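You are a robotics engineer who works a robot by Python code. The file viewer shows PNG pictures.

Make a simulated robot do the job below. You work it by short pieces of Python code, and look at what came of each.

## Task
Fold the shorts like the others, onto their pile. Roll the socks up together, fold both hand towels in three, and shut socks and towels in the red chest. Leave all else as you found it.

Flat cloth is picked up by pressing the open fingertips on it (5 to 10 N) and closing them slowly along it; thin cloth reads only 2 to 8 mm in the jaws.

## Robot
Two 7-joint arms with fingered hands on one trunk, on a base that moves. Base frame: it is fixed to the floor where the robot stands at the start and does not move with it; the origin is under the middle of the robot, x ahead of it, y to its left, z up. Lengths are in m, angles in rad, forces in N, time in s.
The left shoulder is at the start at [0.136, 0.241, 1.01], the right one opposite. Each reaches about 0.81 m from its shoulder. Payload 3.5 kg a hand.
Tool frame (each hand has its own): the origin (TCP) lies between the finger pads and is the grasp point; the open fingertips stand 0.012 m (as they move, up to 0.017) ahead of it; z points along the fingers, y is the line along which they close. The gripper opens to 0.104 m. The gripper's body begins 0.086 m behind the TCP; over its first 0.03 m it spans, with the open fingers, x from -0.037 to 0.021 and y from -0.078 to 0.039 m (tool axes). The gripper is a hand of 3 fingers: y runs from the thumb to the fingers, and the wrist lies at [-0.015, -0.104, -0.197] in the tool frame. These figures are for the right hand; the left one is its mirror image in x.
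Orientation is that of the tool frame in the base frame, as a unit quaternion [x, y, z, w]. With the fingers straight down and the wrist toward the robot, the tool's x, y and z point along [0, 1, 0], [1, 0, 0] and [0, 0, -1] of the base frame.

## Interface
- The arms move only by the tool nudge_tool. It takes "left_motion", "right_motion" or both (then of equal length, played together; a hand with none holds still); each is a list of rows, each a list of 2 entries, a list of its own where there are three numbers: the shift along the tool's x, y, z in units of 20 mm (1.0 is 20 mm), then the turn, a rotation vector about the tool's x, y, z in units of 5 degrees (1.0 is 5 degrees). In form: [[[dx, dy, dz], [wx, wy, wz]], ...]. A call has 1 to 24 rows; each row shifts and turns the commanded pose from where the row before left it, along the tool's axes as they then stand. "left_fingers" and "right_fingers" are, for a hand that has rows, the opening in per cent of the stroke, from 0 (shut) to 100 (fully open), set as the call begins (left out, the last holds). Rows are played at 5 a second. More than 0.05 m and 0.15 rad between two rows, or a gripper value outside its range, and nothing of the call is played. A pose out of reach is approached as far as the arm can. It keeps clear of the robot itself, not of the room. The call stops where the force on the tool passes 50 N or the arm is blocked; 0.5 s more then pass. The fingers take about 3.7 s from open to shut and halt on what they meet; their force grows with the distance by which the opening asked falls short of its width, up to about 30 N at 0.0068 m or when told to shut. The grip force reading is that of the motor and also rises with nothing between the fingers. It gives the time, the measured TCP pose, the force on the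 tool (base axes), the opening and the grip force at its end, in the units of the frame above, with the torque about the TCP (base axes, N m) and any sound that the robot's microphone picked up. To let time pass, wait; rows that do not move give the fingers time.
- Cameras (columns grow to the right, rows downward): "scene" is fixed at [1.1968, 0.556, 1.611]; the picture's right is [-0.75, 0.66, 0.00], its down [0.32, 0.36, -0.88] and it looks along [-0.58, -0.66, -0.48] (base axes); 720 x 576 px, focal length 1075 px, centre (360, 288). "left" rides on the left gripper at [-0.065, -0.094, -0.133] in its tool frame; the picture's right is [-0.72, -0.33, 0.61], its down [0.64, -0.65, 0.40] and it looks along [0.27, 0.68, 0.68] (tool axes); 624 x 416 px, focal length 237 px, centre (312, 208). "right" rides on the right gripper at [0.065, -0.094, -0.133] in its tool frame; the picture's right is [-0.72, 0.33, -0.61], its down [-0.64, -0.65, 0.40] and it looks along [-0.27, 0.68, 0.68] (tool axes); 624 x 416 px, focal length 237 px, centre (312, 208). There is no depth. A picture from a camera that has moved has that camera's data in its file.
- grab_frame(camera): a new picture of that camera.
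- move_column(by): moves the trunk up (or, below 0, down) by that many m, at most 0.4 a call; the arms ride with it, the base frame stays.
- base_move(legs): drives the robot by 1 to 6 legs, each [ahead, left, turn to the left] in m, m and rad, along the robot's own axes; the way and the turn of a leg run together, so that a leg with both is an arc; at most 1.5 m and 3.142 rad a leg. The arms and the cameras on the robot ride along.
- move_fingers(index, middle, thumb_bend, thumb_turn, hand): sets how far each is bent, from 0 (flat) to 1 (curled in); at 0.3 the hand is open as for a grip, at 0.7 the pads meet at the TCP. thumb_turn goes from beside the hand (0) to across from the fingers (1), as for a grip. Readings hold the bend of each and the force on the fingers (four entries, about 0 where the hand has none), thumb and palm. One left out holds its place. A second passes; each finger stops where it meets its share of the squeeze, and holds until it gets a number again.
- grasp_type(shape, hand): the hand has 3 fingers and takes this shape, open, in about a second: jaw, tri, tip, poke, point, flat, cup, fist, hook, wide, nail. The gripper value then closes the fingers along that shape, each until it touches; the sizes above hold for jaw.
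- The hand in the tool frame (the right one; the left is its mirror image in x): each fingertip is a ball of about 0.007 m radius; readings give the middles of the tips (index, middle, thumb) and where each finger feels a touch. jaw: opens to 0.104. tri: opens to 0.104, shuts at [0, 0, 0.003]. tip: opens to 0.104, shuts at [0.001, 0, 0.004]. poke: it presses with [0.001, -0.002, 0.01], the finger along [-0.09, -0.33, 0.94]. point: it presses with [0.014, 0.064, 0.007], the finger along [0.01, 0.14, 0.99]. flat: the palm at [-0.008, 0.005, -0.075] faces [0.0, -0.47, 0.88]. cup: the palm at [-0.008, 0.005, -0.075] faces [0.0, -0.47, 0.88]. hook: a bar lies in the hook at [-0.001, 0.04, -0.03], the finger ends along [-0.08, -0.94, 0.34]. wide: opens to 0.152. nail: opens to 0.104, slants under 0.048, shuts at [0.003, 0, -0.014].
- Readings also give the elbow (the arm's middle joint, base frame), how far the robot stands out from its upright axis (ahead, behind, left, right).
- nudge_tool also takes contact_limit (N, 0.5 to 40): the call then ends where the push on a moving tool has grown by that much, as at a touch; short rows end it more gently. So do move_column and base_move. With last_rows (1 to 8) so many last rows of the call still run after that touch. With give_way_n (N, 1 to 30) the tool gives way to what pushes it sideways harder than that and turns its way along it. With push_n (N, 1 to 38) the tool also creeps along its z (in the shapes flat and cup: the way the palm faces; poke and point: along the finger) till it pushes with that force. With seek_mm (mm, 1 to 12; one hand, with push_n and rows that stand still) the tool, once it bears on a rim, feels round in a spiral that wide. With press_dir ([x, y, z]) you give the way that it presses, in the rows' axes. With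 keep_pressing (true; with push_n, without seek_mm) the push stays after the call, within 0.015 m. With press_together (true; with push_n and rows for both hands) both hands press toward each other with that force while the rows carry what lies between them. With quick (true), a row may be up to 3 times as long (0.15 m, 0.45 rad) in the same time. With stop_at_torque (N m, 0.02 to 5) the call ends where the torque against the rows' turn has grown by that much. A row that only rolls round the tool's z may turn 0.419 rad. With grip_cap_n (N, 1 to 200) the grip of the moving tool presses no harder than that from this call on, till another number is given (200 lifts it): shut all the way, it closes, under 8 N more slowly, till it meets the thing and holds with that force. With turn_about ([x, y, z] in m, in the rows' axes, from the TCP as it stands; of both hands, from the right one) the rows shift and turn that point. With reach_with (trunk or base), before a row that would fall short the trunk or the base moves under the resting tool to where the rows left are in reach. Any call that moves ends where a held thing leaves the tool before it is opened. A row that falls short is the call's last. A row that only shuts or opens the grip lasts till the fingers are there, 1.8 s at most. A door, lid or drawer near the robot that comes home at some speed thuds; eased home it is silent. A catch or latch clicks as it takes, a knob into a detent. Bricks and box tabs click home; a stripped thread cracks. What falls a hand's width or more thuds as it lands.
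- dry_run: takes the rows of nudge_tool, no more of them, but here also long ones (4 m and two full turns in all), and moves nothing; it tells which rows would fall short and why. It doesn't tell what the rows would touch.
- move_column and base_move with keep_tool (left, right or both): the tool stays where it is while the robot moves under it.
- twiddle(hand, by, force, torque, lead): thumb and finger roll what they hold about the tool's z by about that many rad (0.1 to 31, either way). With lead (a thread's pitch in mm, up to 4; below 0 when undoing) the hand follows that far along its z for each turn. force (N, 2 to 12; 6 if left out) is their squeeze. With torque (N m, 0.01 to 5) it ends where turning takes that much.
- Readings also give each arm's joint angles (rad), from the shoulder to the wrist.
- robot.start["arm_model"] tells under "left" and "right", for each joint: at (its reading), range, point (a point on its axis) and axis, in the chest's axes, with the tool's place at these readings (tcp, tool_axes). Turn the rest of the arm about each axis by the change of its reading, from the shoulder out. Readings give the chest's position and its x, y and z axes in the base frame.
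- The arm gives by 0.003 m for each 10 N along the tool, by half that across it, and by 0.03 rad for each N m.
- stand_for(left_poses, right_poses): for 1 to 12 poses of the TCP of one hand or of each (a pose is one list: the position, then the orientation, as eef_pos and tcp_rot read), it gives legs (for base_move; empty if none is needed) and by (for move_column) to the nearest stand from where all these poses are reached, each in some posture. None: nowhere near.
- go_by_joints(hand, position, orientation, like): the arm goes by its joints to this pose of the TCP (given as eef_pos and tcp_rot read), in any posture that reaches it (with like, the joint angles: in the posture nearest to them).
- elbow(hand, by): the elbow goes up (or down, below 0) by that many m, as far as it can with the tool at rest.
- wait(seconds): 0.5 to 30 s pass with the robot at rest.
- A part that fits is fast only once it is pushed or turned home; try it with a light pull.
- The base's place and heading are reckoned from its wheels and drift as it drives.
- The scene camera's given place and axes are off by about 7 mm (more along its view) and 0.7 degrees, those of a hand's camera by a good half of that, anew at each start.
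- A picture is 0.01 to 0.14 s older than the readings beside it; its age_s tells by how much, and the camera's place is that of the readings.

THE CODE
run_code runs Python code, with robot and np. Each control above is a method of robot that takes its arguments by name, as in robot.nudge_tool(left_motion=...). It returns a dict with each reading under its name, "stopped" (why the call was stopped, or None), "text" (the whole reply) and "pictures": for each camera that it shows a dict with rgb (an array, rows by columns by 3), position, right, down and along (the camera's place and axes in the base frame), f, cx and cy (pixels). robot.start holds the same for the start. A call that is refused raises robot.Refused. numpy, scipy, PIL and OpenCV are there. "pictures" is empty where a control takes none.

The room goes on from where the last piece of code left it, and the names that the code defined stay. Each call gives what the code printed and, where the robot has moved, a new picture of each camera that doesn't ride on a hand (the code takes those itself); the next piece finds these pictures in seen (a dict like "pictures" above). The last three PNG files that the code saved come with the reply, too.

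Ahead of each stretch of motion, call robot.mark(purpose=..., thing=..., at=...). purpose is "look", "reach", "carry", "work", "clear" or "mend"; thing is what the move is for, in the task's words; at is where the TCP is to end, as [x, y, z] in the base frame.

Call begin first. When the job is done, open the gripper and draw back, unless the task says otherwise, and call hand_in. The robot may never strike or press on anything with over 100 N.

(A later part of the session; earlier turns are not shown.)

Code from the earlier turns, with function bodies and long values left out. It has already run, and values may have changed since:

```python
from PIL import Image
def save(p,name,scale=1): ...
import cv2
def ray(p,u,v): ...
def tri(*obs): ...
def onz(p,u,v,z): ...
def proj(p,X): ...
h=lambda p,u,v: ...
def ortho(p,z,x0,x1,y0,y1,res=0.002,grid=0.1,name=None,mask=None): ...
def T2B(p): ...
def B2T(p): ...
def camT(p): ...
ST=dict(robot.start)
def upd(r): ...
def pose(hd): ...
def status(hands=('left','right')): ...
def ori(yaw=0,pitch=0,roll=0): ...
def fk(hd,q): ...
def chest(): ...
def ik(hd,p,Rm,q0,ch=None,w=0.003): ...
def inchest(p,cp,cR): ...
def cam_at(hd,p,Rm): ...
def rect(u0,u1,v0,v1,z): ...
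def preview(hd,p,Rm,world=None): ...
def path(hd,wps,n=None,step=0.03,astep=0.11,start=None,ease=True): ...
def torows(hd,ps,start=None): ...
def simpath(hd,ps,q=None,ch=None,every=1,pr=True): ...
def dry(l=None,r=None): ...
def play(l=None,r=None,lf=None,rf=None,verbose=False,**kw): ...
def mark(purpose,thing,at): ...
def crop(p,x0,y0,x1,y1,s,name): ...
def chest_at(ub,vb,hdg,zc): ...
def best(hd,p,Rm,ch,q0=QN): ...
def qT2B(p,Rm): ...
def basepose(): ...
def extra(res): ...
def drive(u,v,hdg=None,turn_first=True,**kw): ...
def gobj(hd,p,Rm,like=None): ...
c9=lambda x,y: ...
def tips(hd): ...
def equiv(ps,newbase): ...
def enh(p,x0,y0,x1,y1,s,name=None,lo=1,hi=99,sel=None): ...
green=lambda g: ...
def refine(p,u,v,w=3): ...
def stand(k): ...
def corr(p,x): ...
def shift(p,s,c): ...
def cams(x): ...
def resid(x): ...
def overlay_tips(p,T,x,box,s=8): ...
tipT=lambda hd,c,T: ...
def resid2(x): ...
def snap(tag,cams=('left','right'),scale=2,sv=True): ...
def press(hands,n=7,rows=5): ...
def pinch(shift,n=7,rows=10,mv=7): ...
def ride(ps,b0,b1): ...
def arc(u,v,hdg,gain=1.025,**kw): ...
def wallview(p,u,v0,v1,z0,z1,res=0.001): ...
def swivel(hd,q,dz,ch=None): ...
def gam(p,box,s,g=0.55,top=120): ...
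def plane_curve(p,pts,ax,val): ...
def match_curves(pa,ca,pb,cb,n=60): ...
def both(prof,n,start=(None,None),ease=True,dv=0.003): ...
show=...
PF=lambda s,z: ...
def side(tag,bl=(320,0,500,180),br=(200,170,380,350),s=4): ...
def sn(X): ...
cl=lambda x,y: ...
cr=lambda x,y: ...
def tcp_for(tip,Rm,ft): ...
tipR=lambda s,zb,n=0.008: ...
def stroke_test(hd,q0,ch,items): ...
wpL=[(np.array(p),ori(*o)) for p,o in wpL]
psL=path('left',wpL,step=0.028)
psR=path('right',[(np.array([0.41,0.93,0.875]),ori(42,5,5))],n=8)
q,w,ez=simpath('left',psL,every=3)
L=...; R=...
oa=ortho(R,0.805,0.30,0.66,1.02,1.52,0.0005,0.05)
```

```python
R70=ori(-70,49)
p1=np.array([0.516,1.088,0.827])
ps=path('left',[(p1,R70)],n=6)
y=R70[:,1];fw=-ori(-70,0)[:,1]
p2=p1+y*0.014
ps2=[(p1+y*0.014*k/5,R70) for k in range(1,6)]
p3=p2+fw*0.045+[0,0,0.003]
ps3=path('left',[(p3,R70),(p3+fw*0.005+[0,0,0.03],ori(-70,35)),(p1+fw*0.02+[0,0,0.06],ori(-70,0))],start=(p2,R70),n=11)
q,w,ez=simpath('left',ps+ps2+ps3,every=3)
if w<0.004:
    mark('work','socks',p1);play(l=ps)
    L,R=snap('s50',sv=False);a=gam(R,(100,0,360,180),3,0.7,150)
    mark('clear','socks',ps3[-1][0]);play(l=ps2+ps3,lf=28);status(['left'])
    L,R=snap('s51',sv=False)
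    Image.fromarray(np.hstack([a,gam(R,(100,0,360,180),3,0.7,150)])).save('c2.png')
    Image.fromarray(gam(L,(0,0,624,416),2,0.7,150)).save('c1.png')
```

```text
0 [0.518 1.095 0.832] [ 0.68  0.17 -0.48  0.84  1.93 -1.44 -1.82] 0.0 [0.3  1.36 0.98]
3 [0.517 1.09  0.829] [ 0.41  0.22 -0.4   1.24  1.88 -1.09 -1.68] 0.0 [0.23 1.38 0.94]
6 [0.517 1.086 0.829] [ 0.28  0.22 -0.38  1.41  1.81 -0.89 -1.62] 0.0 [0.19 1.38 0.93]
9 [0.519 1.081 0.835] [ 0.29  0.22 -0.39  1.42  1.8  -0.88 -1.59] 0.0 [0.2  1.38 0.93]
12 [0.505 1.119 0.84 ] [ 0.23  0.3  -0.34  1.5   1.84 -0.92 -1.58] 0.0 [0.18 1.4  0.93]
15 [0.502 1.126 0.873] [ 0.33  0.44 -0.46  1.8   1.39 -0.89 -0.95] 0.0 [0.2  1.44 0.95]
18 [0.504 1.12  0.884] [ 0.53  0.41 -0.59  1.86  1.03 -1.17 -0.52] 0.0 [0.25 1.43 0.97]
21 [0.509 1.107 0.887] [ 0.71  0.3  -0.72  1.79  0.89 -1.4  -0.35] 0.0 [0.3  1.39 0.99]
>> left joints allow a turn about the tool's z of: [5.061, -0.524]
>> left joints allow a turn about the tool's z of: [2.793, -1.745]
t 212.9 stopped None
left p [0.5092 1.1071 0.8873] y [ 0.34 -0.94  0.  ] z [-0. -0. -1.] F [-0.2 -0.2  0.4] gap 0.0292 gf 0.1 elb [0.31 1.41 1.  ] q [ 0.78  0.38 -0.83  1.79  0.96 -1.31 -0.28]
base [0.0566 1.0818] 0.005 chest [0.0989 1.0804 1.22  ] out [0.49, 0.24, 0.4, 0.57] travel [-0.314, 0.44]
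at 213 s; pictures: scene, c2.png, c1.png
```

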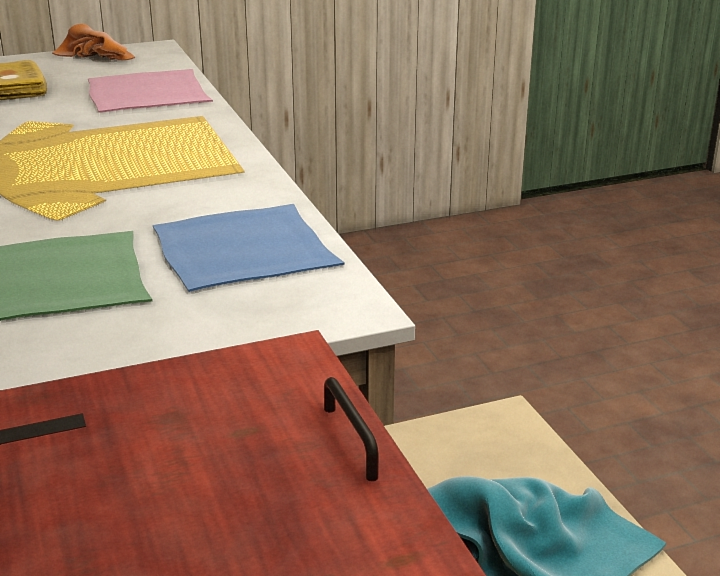

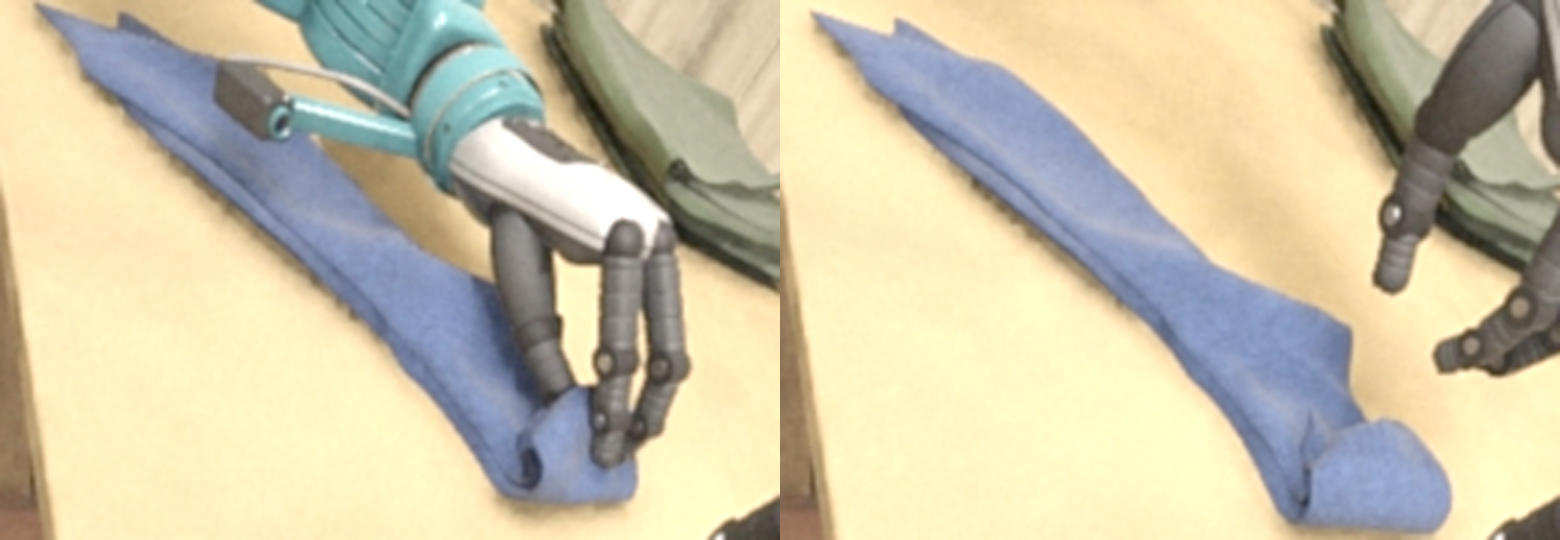

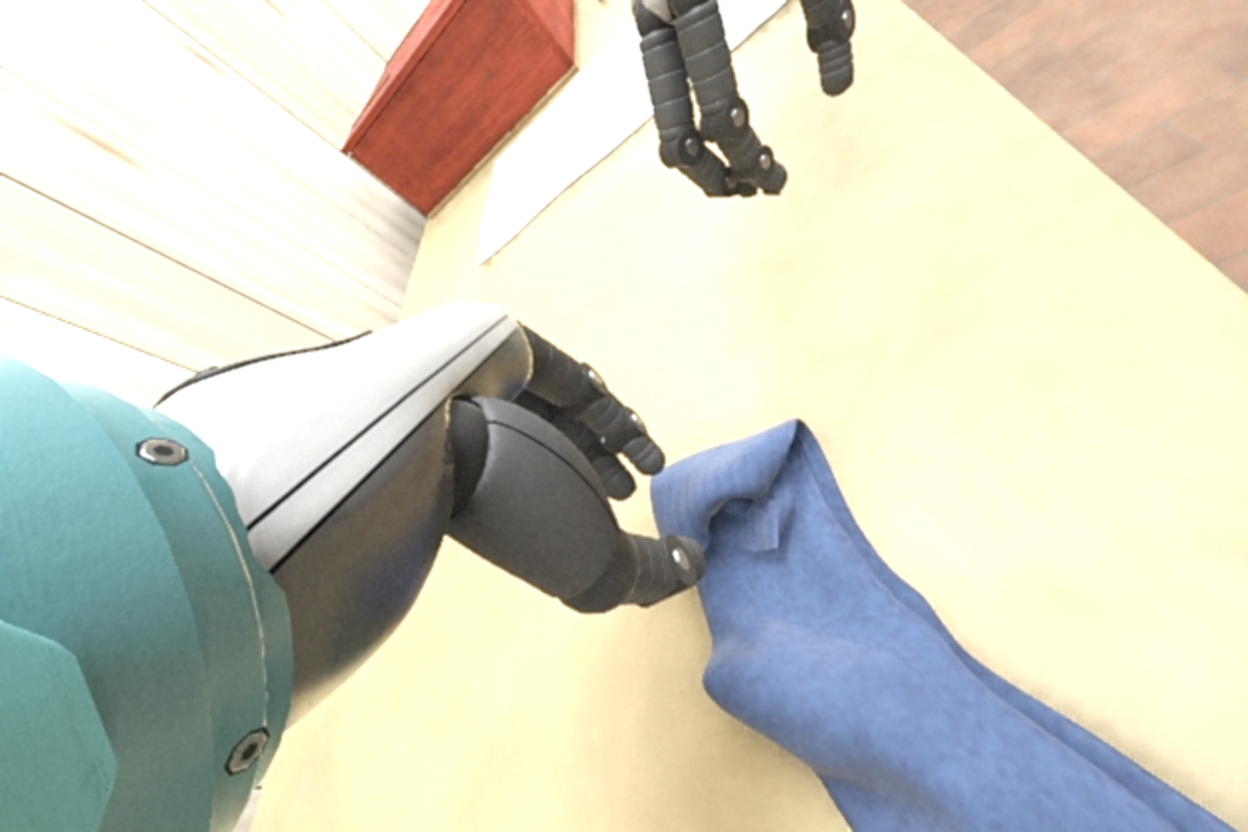

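```python
a=gam(L,(310,190,430,310),7,0.9,190);b=gam(R,(250,110,340,200),9,0.8,150)
Image.fromarray(np.hstack([a,np.vstack([b,np.zeros((30,810,3),np.uint8)])])).save('c1.png')
oa=ortho(L,0.805,0.40,0.60,1.02,1.30,0.0004,0.02);ob=ortho(R,0.805,0.40,0.60,1.02,1.30,0.0004,0.02)
Image.fromarray((np.clip(np.hstack([oa*0.8,ob])/170,0,1)**0.8*255).astype(np.uint8)).save('c2.png')
print(L['position'],R['position'])
```

```text
[0.4191 1.177  1.0243] [0.2909 0.8946 1.0082]
at 213 s; pictures: c1.png, c2.png
```

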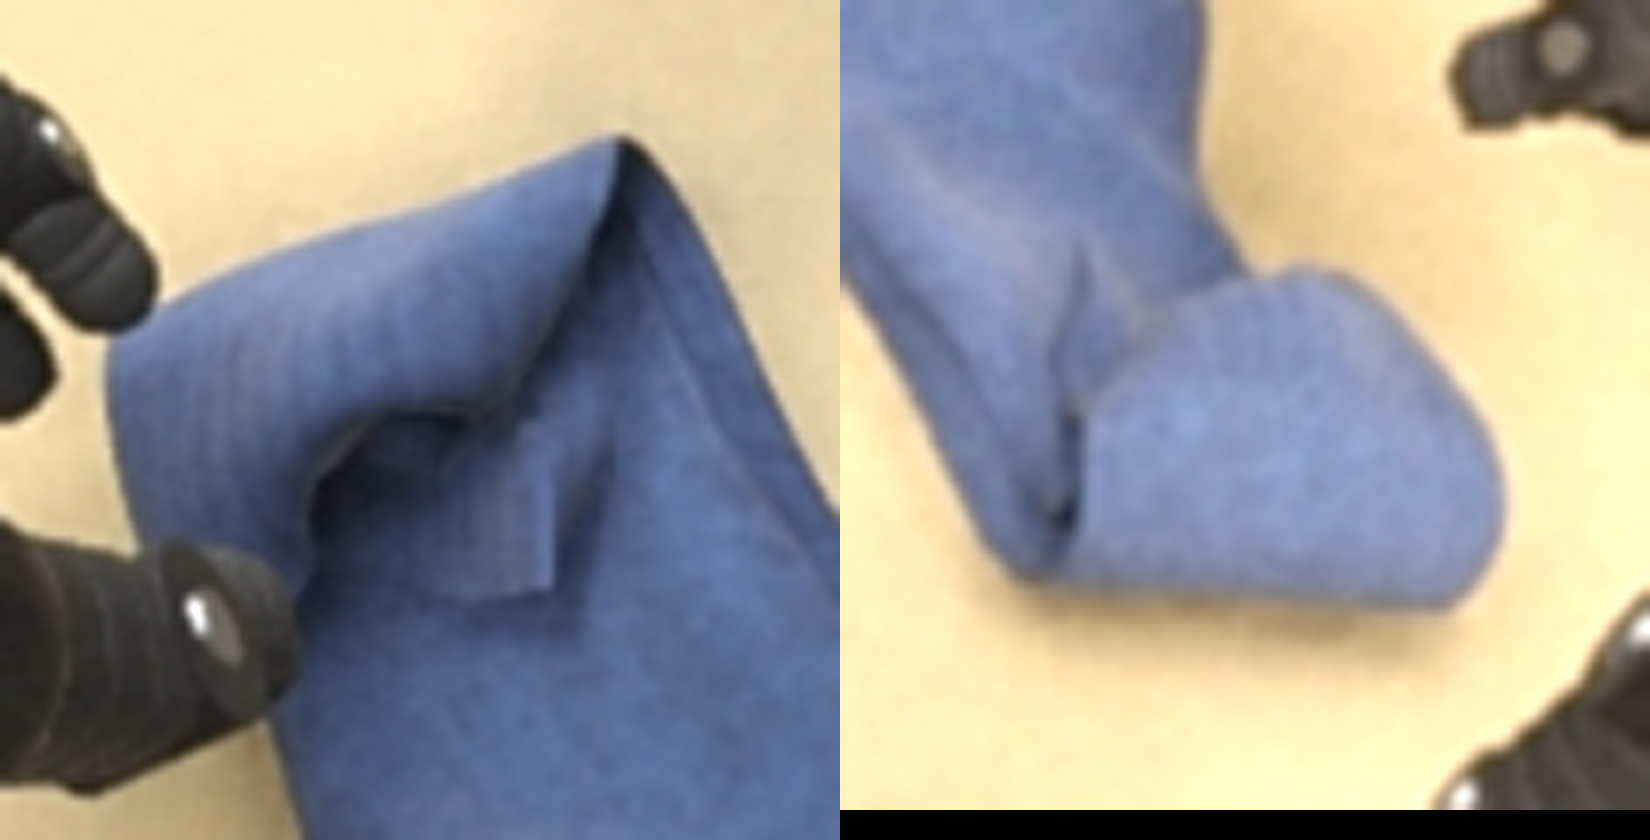

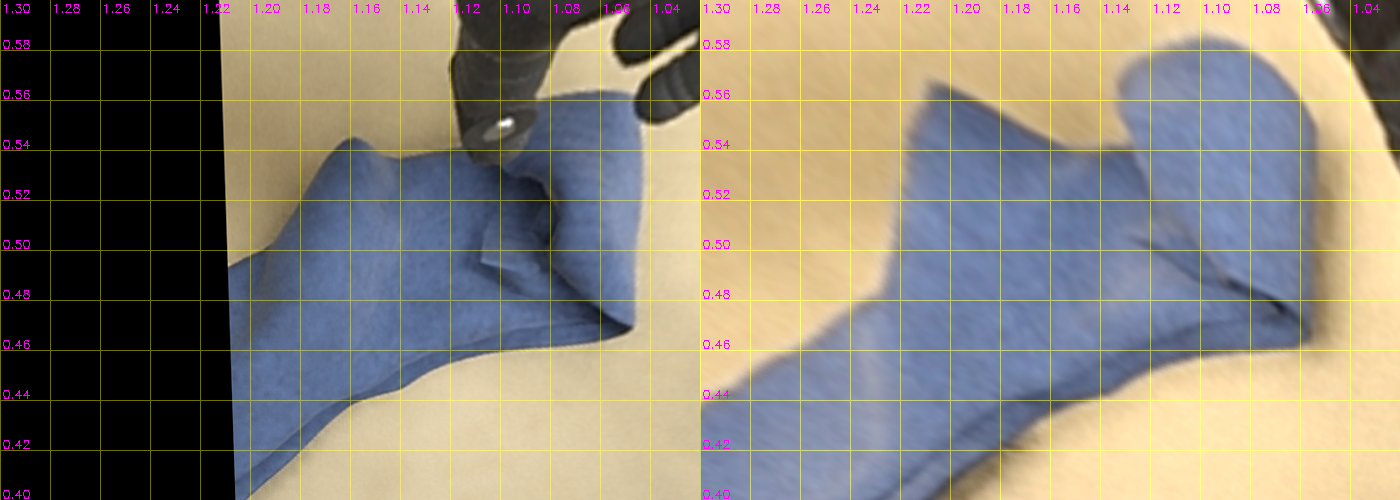

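```python
for nm,l_,r_ in [('rear near',(398.6,210),(272.2,173.9)),('A tip',(388.6,274),(276.9,136.1)),('B near front',(381.4,247.9),(277.8,155)),('B top',(354.3,258.6),(302.2,139.8)),('B top2',(364,249.5),(285,145)),('heel',(352,340),(780*0+100+(1350-780)/3,328/3))]:
    print(nm,tri((L,*l_),(R,*r_)))
# silhouettes in the plane u=0.51 / 0.53
def onu(p,x,y,u):
    o,d=ray(p,x,y);return o+d*(u-o[0])/d[0]
for u in (0.50,0.53,0.545):
    print(u,'R far rim',[onu(R,250+(x-840)/9,110+y/9,u).round(3)[1:] for x,y in [(1310,268),(1400,320),(1490,440),(1500,530),(1455,605)]])
print('L rear silhouette',[onz(L,310+x/7,190+y/7,z).round(3) for x,y in [(300,245)] for z in (0.81,0.82,0.83)])
print('L far rim',[onz(L,310+x/7,190+y/7,z).round(3) for x,y in [(108,370)] for z in (0.81,0.82,0.83,0.84)])
```

```text
rear near (array([0.4659, 1.0524, 0.8109]), [0.0023, 0.0023])
A tip (array([0.4902, 1.1127, 0.8201]), [0.0002, 0.0002])
B near front (array([0.4904, 1.0859, 0.8112]), [0.004, 0.004])
B top (array([0.5143, 1.0953, 0.8365]), [0.0017, 0.0017])
B top2 (array([0.4984, 1.0908, 0.8277]), [0.0068, 0.0068])
heel (array([0.5263, 1.1604, 0.8351]), [0.0007, 0.0007])
0.5 R far rim [array([1.081, 0.849]), array([1.062, 0.859]), array([1.037, 0.863]), array([1.026, 0.858]), array([1.023, 0.846])]
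0.53 R far rim [array([1.107, 0.826]), array([1.086, 0.838]), array([1.058, 0.843]), array([1.045, 0.837]), array([1.042, 0.822])]
0.545 R far rim [array([1.121, 0.815]), array([1.098, 0.827]), array([1.068, 0.832]), array([1.055, 0.826]), array([1.051, 0.811])]
L rear silhouette [array([0.521, 1.047, 0.81 ]), array([0.516, 1.053, 0.82 ]), array([0.511, 1.059, 0.83 ])]
L far rim [array([0.56 , 1.055, 0.81 ]), array([0.553, 1.061, 0.82 ]), array([0.546, 1.067, 0.83 ]), array([0.54 , 1.072, 0.84 ])]
at 213 s; pictures: none, as the robot has not moved
```

```python
p,Rm=pose('left')
for nm,l_,r_ in [('distal pin',(635/2,418/2),(330,115.3)),('mid pin',(593/2,378/2),(346.7,102)),('thumb pin',(679/2,558/2),(100+(1392-780)/3,213/3))]:
    X,e=tri((L,*l_),(R,*r_));print(nm,(Rm.T@(X-p)).round(4),e)
print(ST['left_fingertips'])
# left hand seen from the right camera, rectified into its own tool y-z plane
ys=np.arange(0.08,-0.13,-0.0003);zs=np.arange(-0.16,0.03,0.0003)
Zg,Yg=np.meshgrid(zs,ys,indexing='ij')
P3=p+Yg[...,None]*Rm[:,1]+Zg[...,None]*Rm[:,2]-0.006*Rm[:,0]
uv,d=proj(R,P3);im=cv2.remap(R['rgb'],(uv[...,0]-0.5).astype(np.float32),(uv[...,1]-0.5).astype(np.float32),cv2.INTER_CUBIC)
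im=np.ascontiguousarray((np.clip(im/170,0,1)**0.7*255).astype(np.uint8))
for y in np.arange(-0.12,0.081,0.02):
    c=int((0.08-y)/0.0003);cv2.line(im,(c,0),(c,im.shape[0]),(255,255,0),1);cv2.putText(im,'%.2f'%y,(c+2,12),0,0.4,(255,0,255),1)
for z in np.arange(-0.16,0.03,0.02):
    r=int((z+0.16)/0.0003);cv2.line(im,(0,r),(im.shape[1],r),(255,255,0),1);cv2.putText(im,'%.2f'%z,(2,r-2),0,0.4,(255,0,255),1)
Image.fromarray(im).save('c1.png')
```

```text
distal pin [-0.0142  0.029  -0.0106] [0.0002, 0.0002]
mid pin [-0.0157  0.0347 -0.0352] [0.0003, 0.0003]
thumb pin [-0.0091 -0.0332 -0.0188] [0.0001, 0.0001]
[[-0.0065, 0.0211, 0.0048], [0.0111, 0.0206, 0.0042], [0.0001, -0.0216, 0.0029]]
at 213 s; pictures: c1.png
```

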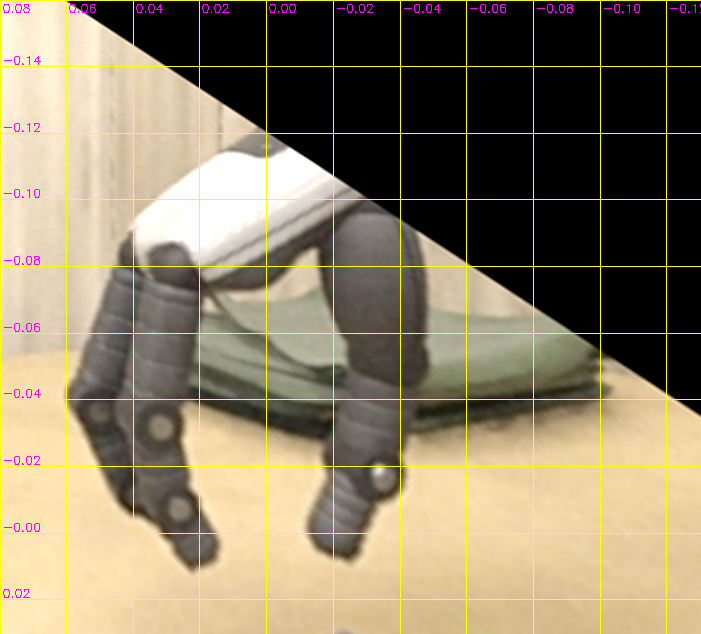

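```python
def ftip(op):  # finger / thumb tip centres in the tool frame for an opening in per cent
    g=op/100*0.104/2
    return np.array([0.002,g+0.0068,0.0044]),np.array([0,-g-0.0072,0.0028])
def Tf(tip,Rm,op): return np.asarray(tip)-Rm@ftip(op)[0]
Rg=ori(-90,-50)
pg=Tf([0.512,1.043,0.8095],Rg,20)
ps=path('left',[(pg+[0,0.005,0.04],ori(-86,-40)),(pg+[0,-0.004,0.012],Rg),(pg,Rg)],n=11)
q,w,ez=simpath('left',ps,every=2);print(pg);dry(l=ps)
if w<0.003:
    mark('reach','socks',pg)
    play(l=ps,lf=20);status(['left']);print(tips('left'))
    L,R=snap('s52',sv=False)
    Image.fromarray(np.hstack([gam(L,(260,150,460,350),4,0.8,170),gam(R,(220,80,380,240),5,0.8,150)])).save('c1.png')
```

```text
0 [0.509 1.103 0.887] [ 0.82  0.35 -0.85  1.76  0.95 -1.35 -0.28] 0.0 [0.32 1.4  1.01]
2 [0.51  1.088 0.885] [ 0.93  0.23 -0.95  1.63  0.91 -1.49 -0.28] 0.0 [0.35 1.37 1.03]
4 [0.51  1.074 0.88 ] [ 1.04  0.09 -1.05  1.44  0.89 -1.61 -0.31] 0.0 [0.37 1.32 1.05]
6 [0.51  1.062 0.871] [ 1.12 -0.08 -1.15  1.2   0.87 -1.68 -0.38] 0.0 [0.38 1.27 1.07]
8 [0.51  1.049 0.854] [ 1.17 -0.28 -1.25  0.85  0.83 -1.69 -0.49] 0.0 [0.37 1.21 1.09]
10 [0.51  1.051 0.826] [ 1.25 -0.37 -1.54  0.63  1.05 -1.55 -0.53] 0.0011 [0.36 1.19 1.1 ]
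[0.51   1.0507 0.8255]
every row is in reach
left fingertips at the last pose, as now bent (base frame): [[0.823, 0.81, 0.805], [0.839, 0.805, 0.806], [0.838, 0.834, 0.84]]
>> left joints allow a turn about the tool's z of: [0.0, -0.698]
t 215.7 stopped None
left p [0.5096 1.049  0.8265] y [ 0.   -0.64 -0.77] z [ 0.    0.77 -0.64] F [-0.8 -0.7  3.4] gap 0.019 gf 0.1 elb [0.36 1.18 1.1 ] q [ 1.23 -0.39 -1.49  0.61  1.   -1.56 -0.54]
base [0.0566 1.0817] 0.005 chest [0.099  1.08   1.2195] out [0.52, 0.24, 0.31, 0.57] travel [-0.314, 0.44]
[[0.5047 1.041  0.8111]
 [0.5197 1.042  0.813 ]
 [0.5099 1.0628 0.8387]]
at 216 s; pictures: scene, c1.png
```

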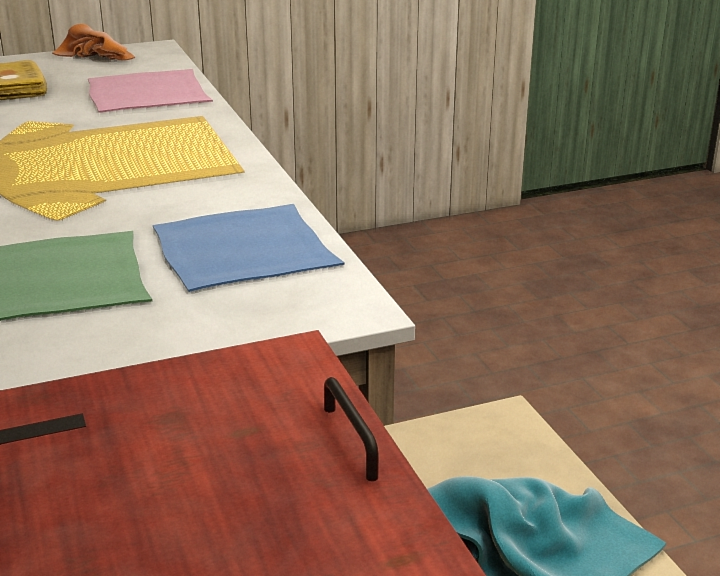

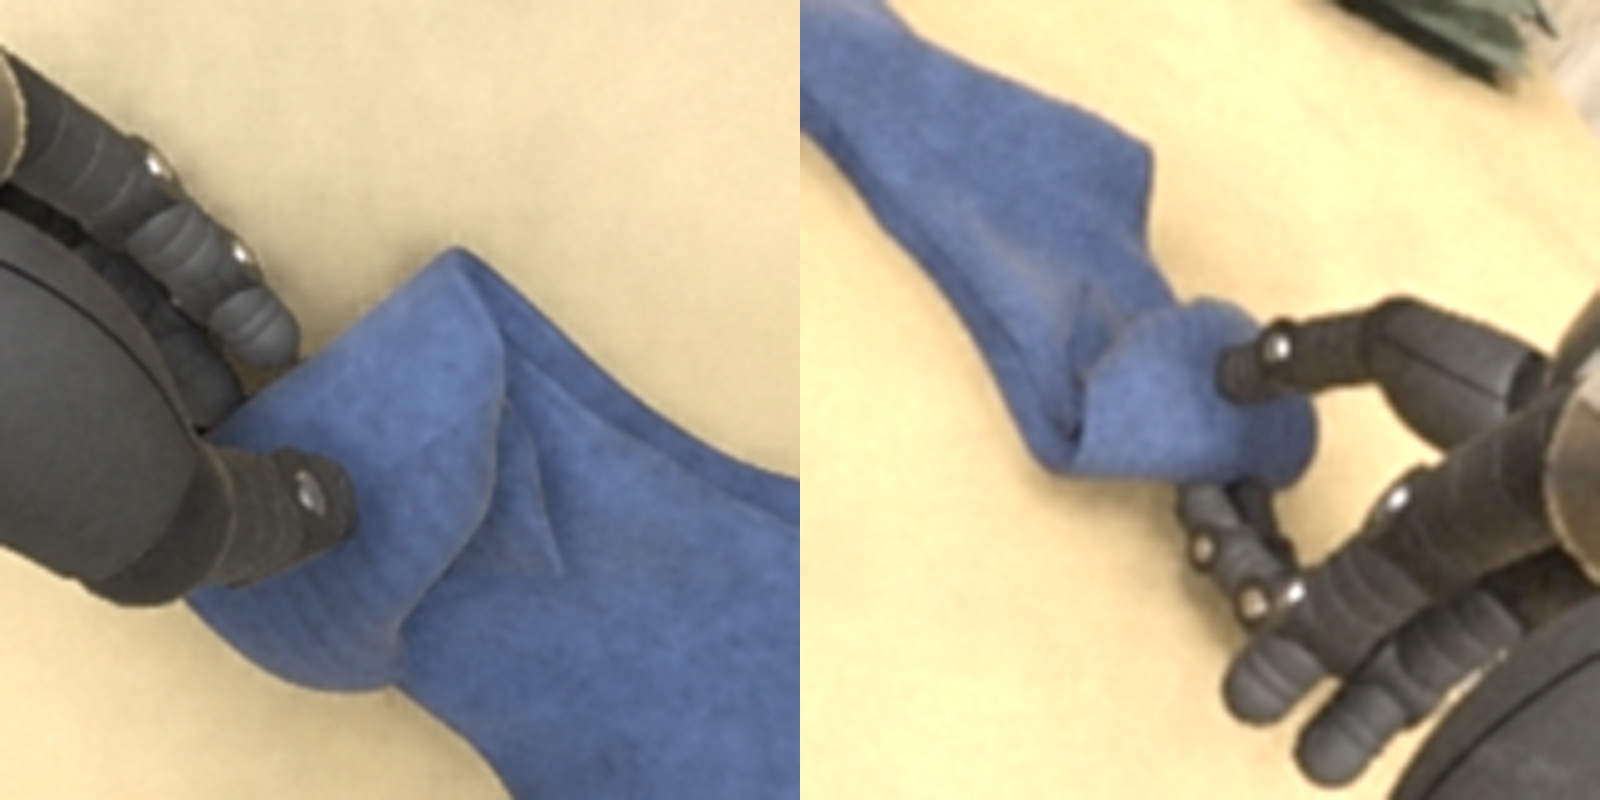

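```python
p0,_=pose('left')
ps=[(np.array([0.51,1.0535,0.8262]),Rg),(np.array([0.51,1.058,0.825]),Rg),(np.array([0.51,1.059,0.8225]),Rg),(np.array([0.51,1.058,0.8205]),Rg),(np.array([0.51,1.058,0.820]),Rg)]
play(l=ps,lf=0);status(['left']);print(tips('left'),ST['left_fingertips'])
L,R=snap('s53',sv=False)
Image.fromarray(np.hstack([gam(L,(260,150,460,350),4,0.8,170),gam(R,(220,80,380,240),5,0.8,150)])).save('c1.png')
```

```text
>> left joints allow a turn about the tool's z of: [0.0, -0.698]
t 217.2 stopped None
left p [0.51   1.059  0.8184] y [-0.01 -0.64 -0.76] z [-0.    0.76 -0.64] F [-1.1  1.5  0.3] gap 0.0 gf 30.0 elb [0.36 1.19 1.1 ] q [ 1.22 -0.35 -1.49  0.65  0.99 -1.56 -0.54]
base [0.0566 1.0818] 0.005 chest [0.0991 1.0802 1.2195] out [0.52, 0.24, 0.31, 0.57] travel [-0.314, 0.44]
[[0.5034 1.0589 0.8101]
 [0.5191 1.0609 0.8122]
 [0.5106 1.0675 0.8234]] [[-0.0065, 0.0065, 0.0053], [0.0091, 0.0035, 0.0054], [0.0006, -0.0093, 0.0032]]
at 217 s; pictures: scene, c1.png
```

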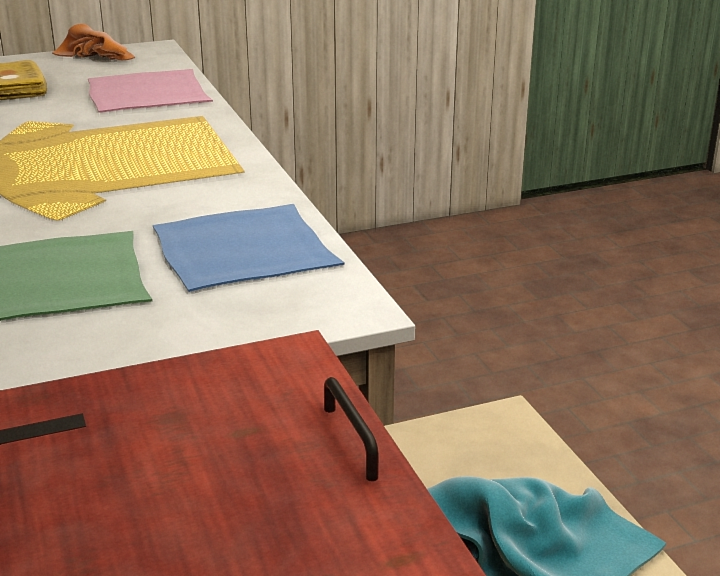

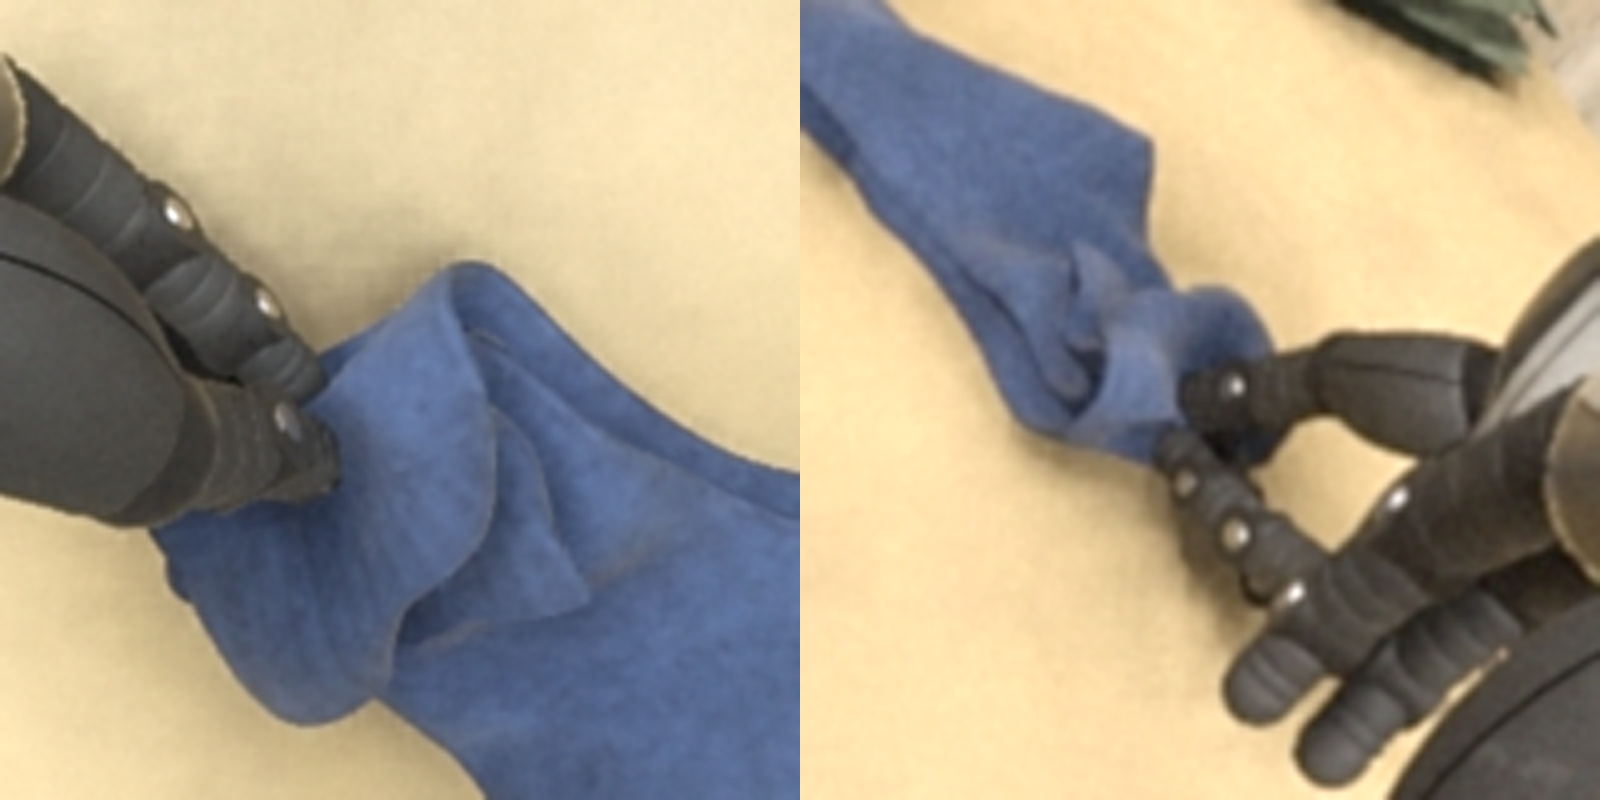

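```python
wp=[((0.509,1.066,0.842),(-88,-28)),((0.506,1.085,0.858),(-84,5)),((0.503,1.10,0.858),(-80,35)),((0.501,1.108,0.853),(-78,50))]
wp=[(np.array(p),ori(*o)) for p,o in wp]
ps=path('left',wp,astep=0.125);print(len(ps))
q,w,ez=simpath('left',ps,every=4)
if w<0.003:
    mark('work','socks',[0.495,1.14,0.828]);play(l=ps);status(['left'])
    L,R=snap('s54',sv=False)
    Image.fromarray(np.hstack([gam(L,(280,170,480,370),4,0.7,140),gam(R,(200,50,360,210),5,0.8,150)])).save('c1.png')
```

```text
17
0 [0.51  1.06  0.821] [ 1.22 -0.3  -1.47  0.74  1.   -1.56 -0.51] 0.0 [0.37 1.21 1.09]
4 [0.509 1.068 0.845] [ 1.14  0.1  -1.28  1.33  1.07 -1.42 -0.41] 0.0 [0.38 1.33 1.07]
8 [0.506 1.084 0.858] [ 0.92  0.41 -1.06  1.62  1.23 -1.1  -0.57] 0.0 [0.33 1.42 1.03]
12 [0.503 1.098 0.858] [ 0.59  0.51 -0.79  1.61  1.66 -0.82 -1.11] 0.0 [0.26 1.45 0.98]
16 [0.501 1.108 0.853] [ 0.37  0.39 -0.52  1.44  2.03 -0.95 -1.64] 0.0 [0.21 1.42 0.95]
>> left joints allow a turn about the tool's z of: [2.269, -0.698]
t 221.1 stopped None
left p [0.5009 1.1077 0.8535] y [ 0.13 -0.62  0.77] z [ 0.16 -0.75 -0.64] F [-0.5 -1.6  1. ] gap 0.0 gf 29.9 elb [0.22 1.43 0.95] q [ 0.39  0.43 -0.58  1.44  2.1  -0.9  -1.67]
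base [0.0566 1.0818] 0.005 chest [0.0991 1.0802 1.22  ] out [0.47, 0.24, 0.43, 0.57] travel [-0.314, 0.44]
at 221 s; pictures: scene, c1.png
```

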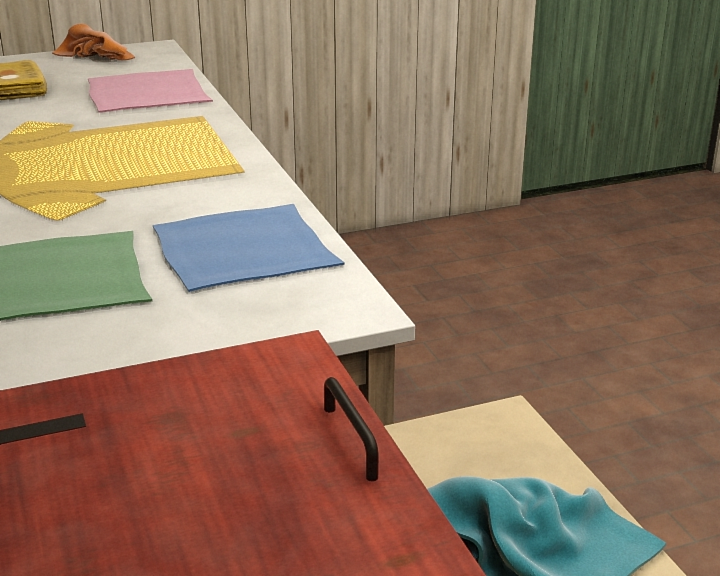

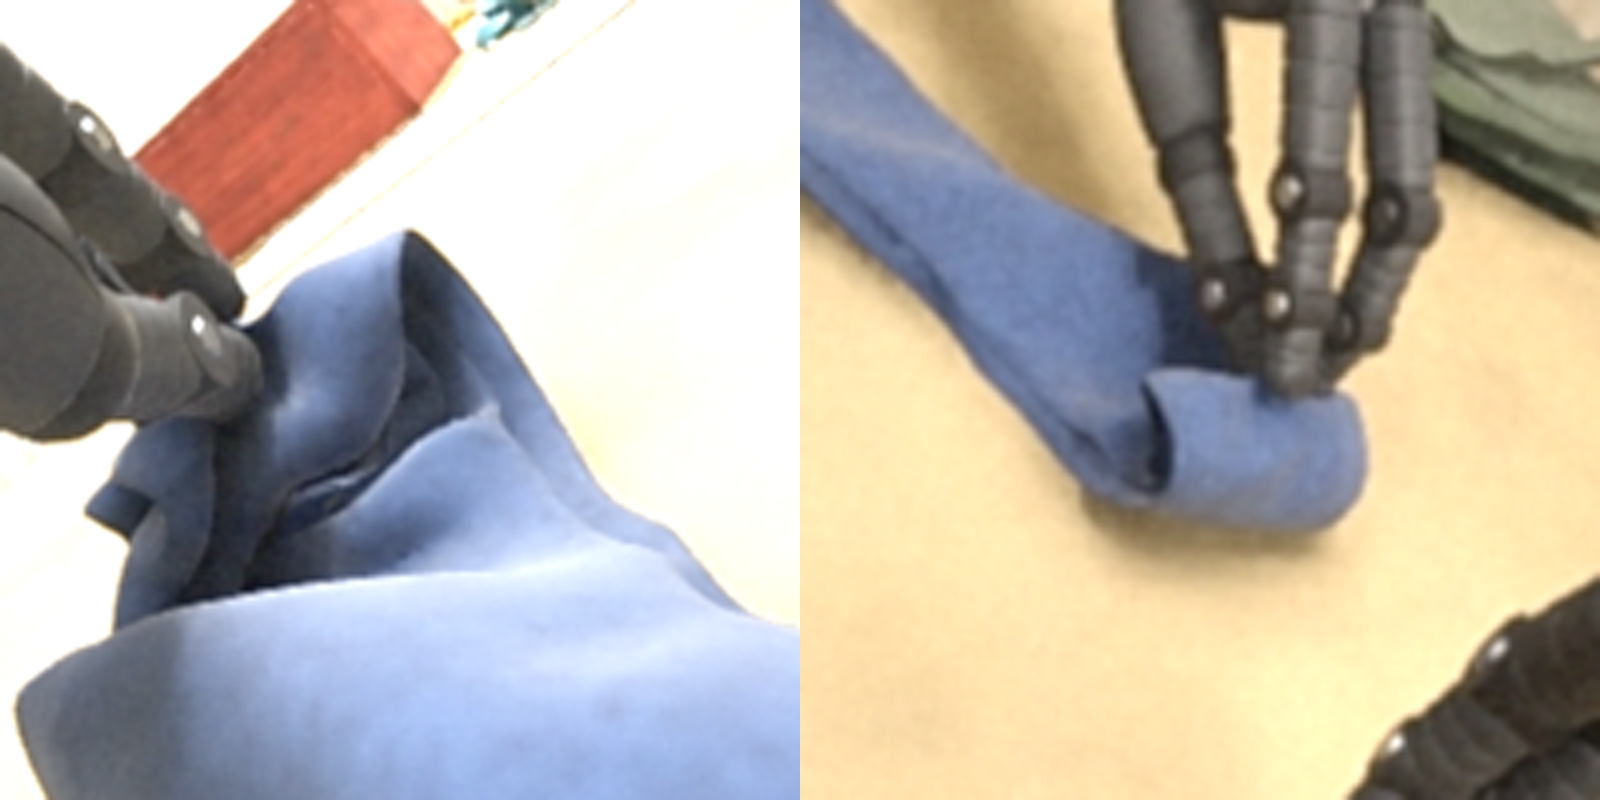

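```python
Image.fromarray(np.hstack([gam(L,(300,215,450,345),6,0.55,130),gam(R,(240,105,320,170),12,0.6,110)[:,:780]])).save('c1.png')
for nm,l_,r_ in [('B near top',(280+405/4,170+232/4),(200+(1143-800)/5,50+378/5))]:
    print(nm,tri((L,*l_),(R,*r_)))
print(L['position'],tips('left'))
for x,y in [(400,380),(370,455),(290,490),(490,410),(440,410),(600,520),(20,700)]:
    o,d=ray(L,280+x/4,170+y/4);print((x,y),[(o+d*(vv-o[1])/d[1]).round(3) for vv in (1.09,1.11,1.13)])
```

```text
B near top (array([0.459 , 1.1006, 0.8438]), [0.0002, 0.0002])
[0.406  1.2583 0.8678] [[0.4963 1.0983 0.8551]
 [0.5125 1.1072 0.8527]
 [0.5003 1.11   0.8452]]
(400, 380) [array([0.482, 1.09 , 0.821]), array([0.473, 1.11 , 0.826]), array([0.464, 1.13 , 0.832])]
(370, 455) [array([0.498, 1.09 , 0.812]), array([0.487, 1.11 , 0.818]), array([0.476, 1.13 , 0.825])]
(290, 490) [array([0.517, 1.09 , 0.814]), array([0.504, 1.11 , 0.82 ]), array([0.491, 1.13 , 0.827])]
(490, 410) [array([0.473, 1.09 , 0.807]), array([0.465, 1.11 , 0.815]), array([0.457, 1.13 , 0.822])]
(440, 410) [array([0.48 , 1.09 , 0.812]), array([0.472, 1.11 , 0.819]), array([0.463, 1.13 , 0.825])]
(600, 520) [array([0.471, 1.09 , 0.781]), array([0.463, 1.11 , 0.791]), array([0.456, 1.13 , 0.802])]
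(20, 700) [array([0.621, 1.09 , 0.805]), array([0.596, 1.11 , 0.813]), array([0.57, 1.13, 0.82])]
at 221 s; pictures: c1.png
```

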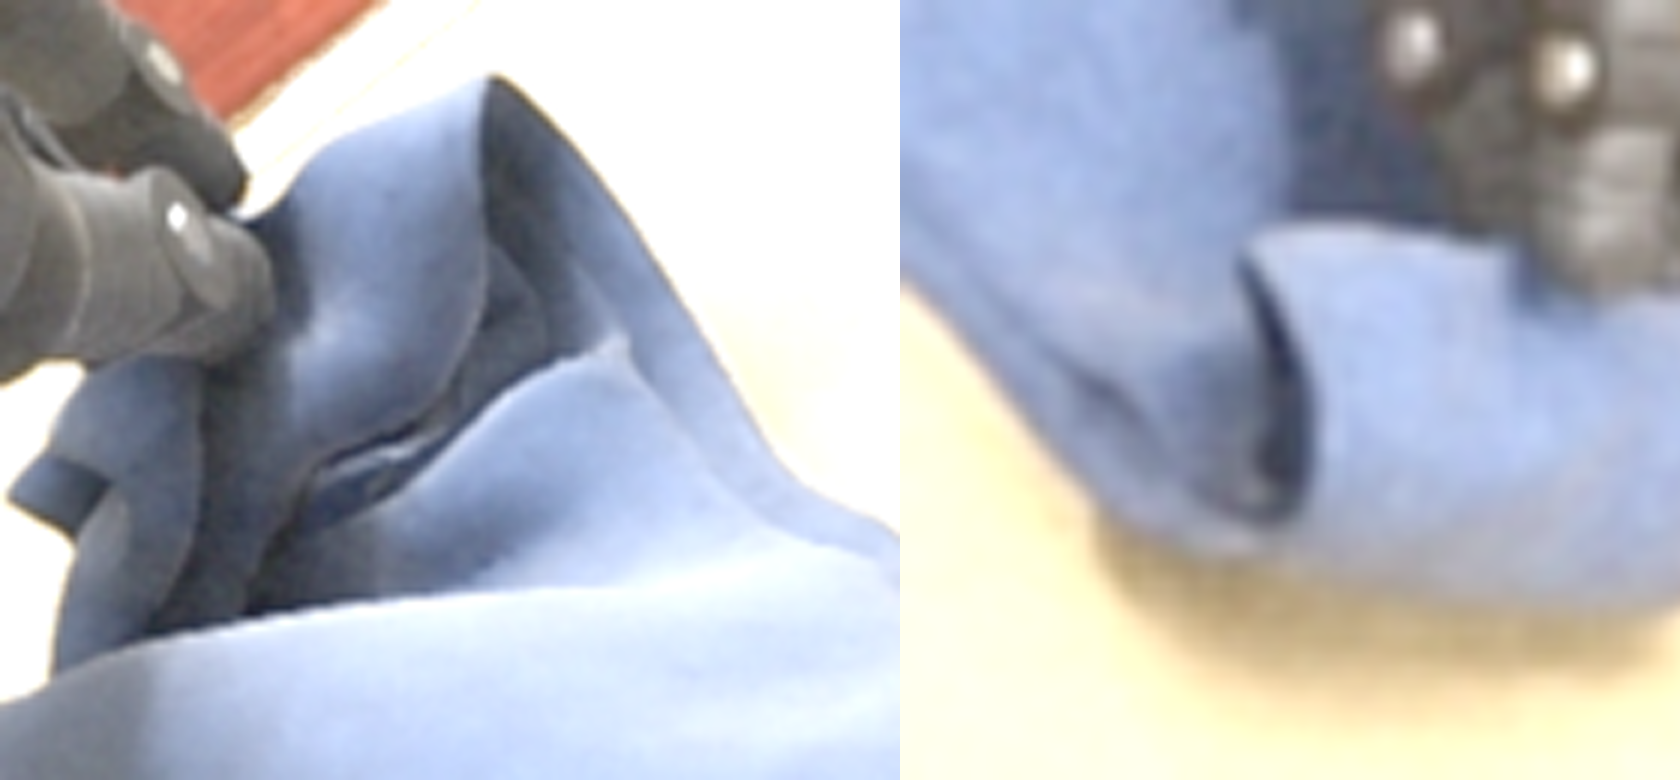

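```python
wp=[((0.497,1.126,0.848),(-76,50)),((0.493,1.140,0.837),(-73,50)),((0.492,1.143,0.827),(-72,50))]
wp=[(np.array(p),ori(*o)) for p,o in wp]
ps=path('left',wp,n=6)
play(l=ps);status(['left'])
L,R=snap('s55',sv=False)
Image.fromarray(np.hstack([gam(L,(280,170,480,370),4,0.6,140),gam(R,(200,50,360,210),5,0.8,150)])).save('c1.png')
```

```text
>> left joints allow a turn about the tool's z of: [2.443, -1.571]
t 222.7 stopped None
left p [0.4913 1.1431 0.8268] y [ 0.2  -0.62  0.76] z [ 0.24 -0.73 -0.65] F [-2.2 -1.3  3. ] gap 0.0 gf 29.9 elb [0.19 1.45 0.95] q [ 0.28  0.48 -0.52  1.46  2.15 -0.86 -1.77]
base [0.0566 1.0818] 0.005 chest [0.0988 1.0802 1.2201] out [0.46, 0.24, 0.44, 0.57] travel [-0.314, 0.44]
at 223 s; pictures: scene, c1.png
```

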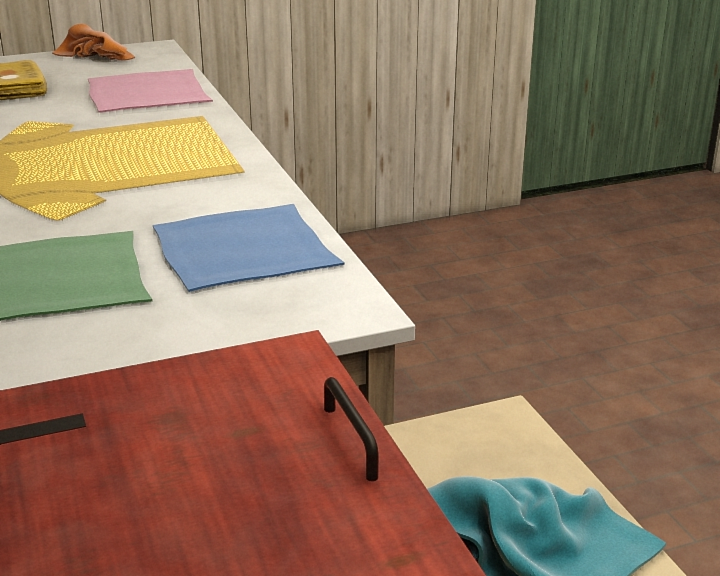

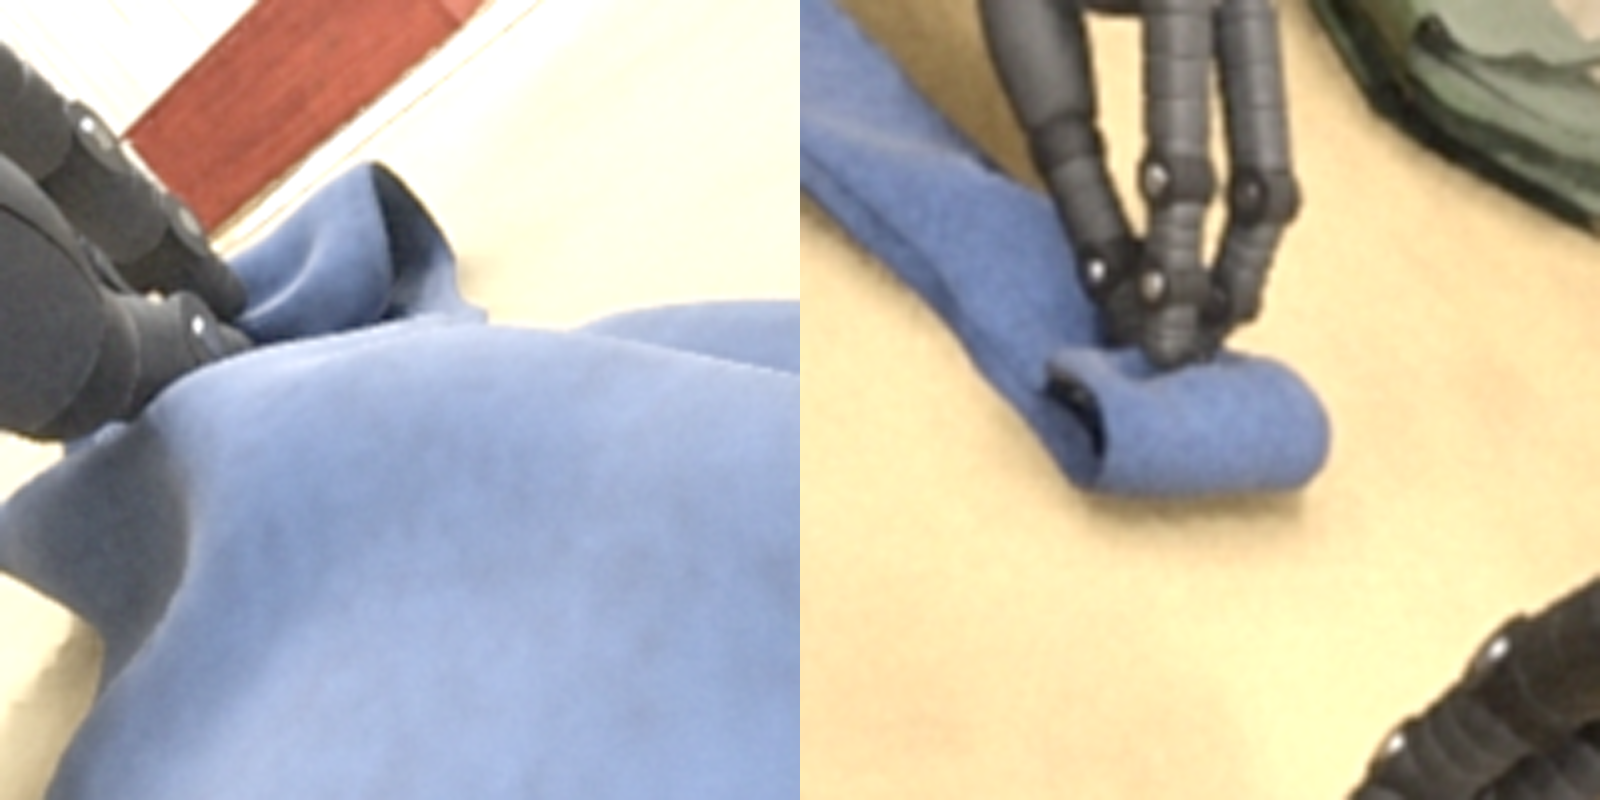

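```python
p1,R1=pose('left');y=R1[:,1];fw=-ori(-72,0)[:,1]
ps2=[(p1+y*0.009*k/3,R1) for k in range(1,4)]
p2=ps2[-1][0]
p3=p2+fw*0.016+[0,0,0.008]
ps3=path('left',[(p3,R1),(p3+[0,0,0.028],ori(-72,35)),(p1-fw*0.015+[0,0,0.056],ori(-72,-5))],start=(p2,R1),n=10)
mark('clear','socks',ps3[-1][0]);play(l=ps2+ps3,lf=22);status(['left'])
L,R=snap('s56',sv=False)
Image.fromarray(np.hstack([gam(L,(280,170,480,370),4,0.8,170),gam(R,(200,50,360,210),5,0.8,150)])).save('c1.png')
oa=ortho(L,0.805,0.40,0.60,1.04,1.30,0.0004,0.02);ob=ortho(R,0.805,0.40,0.60,1.04,1.30,0.0004,0.02)
Image.fromarray((np.clip(np.hstack([oa*0.8,ob])/170,0,1)**0.8*255).astype(np.uint8)).save('c2.png')
```

```text
>> left joints allow a turn about the tool's z of: [2.793, -1.571]
t 225.7 stopped None
left p [0.4969 1.1286 0.8823] y [ 0.31 -0.95 -0.09] z [-0.03  0.08 -1.  ] F [-0.5  0.5  0.2] gap 0.0235 gf 0.0 elb [0.34 1.45 1.05] q [ 0.99  0.52 -1.11  1.81  1.1  -1.21 -0.18]
base [0.0566 1.0818] 0.005 chest [0.099  1.0802 1.22  ] out [0.49, 0.24, 0.44, 0.57] travel [-0.314, 0.44]
at 226 s; pictures: scene, c1.png, c2.png
```

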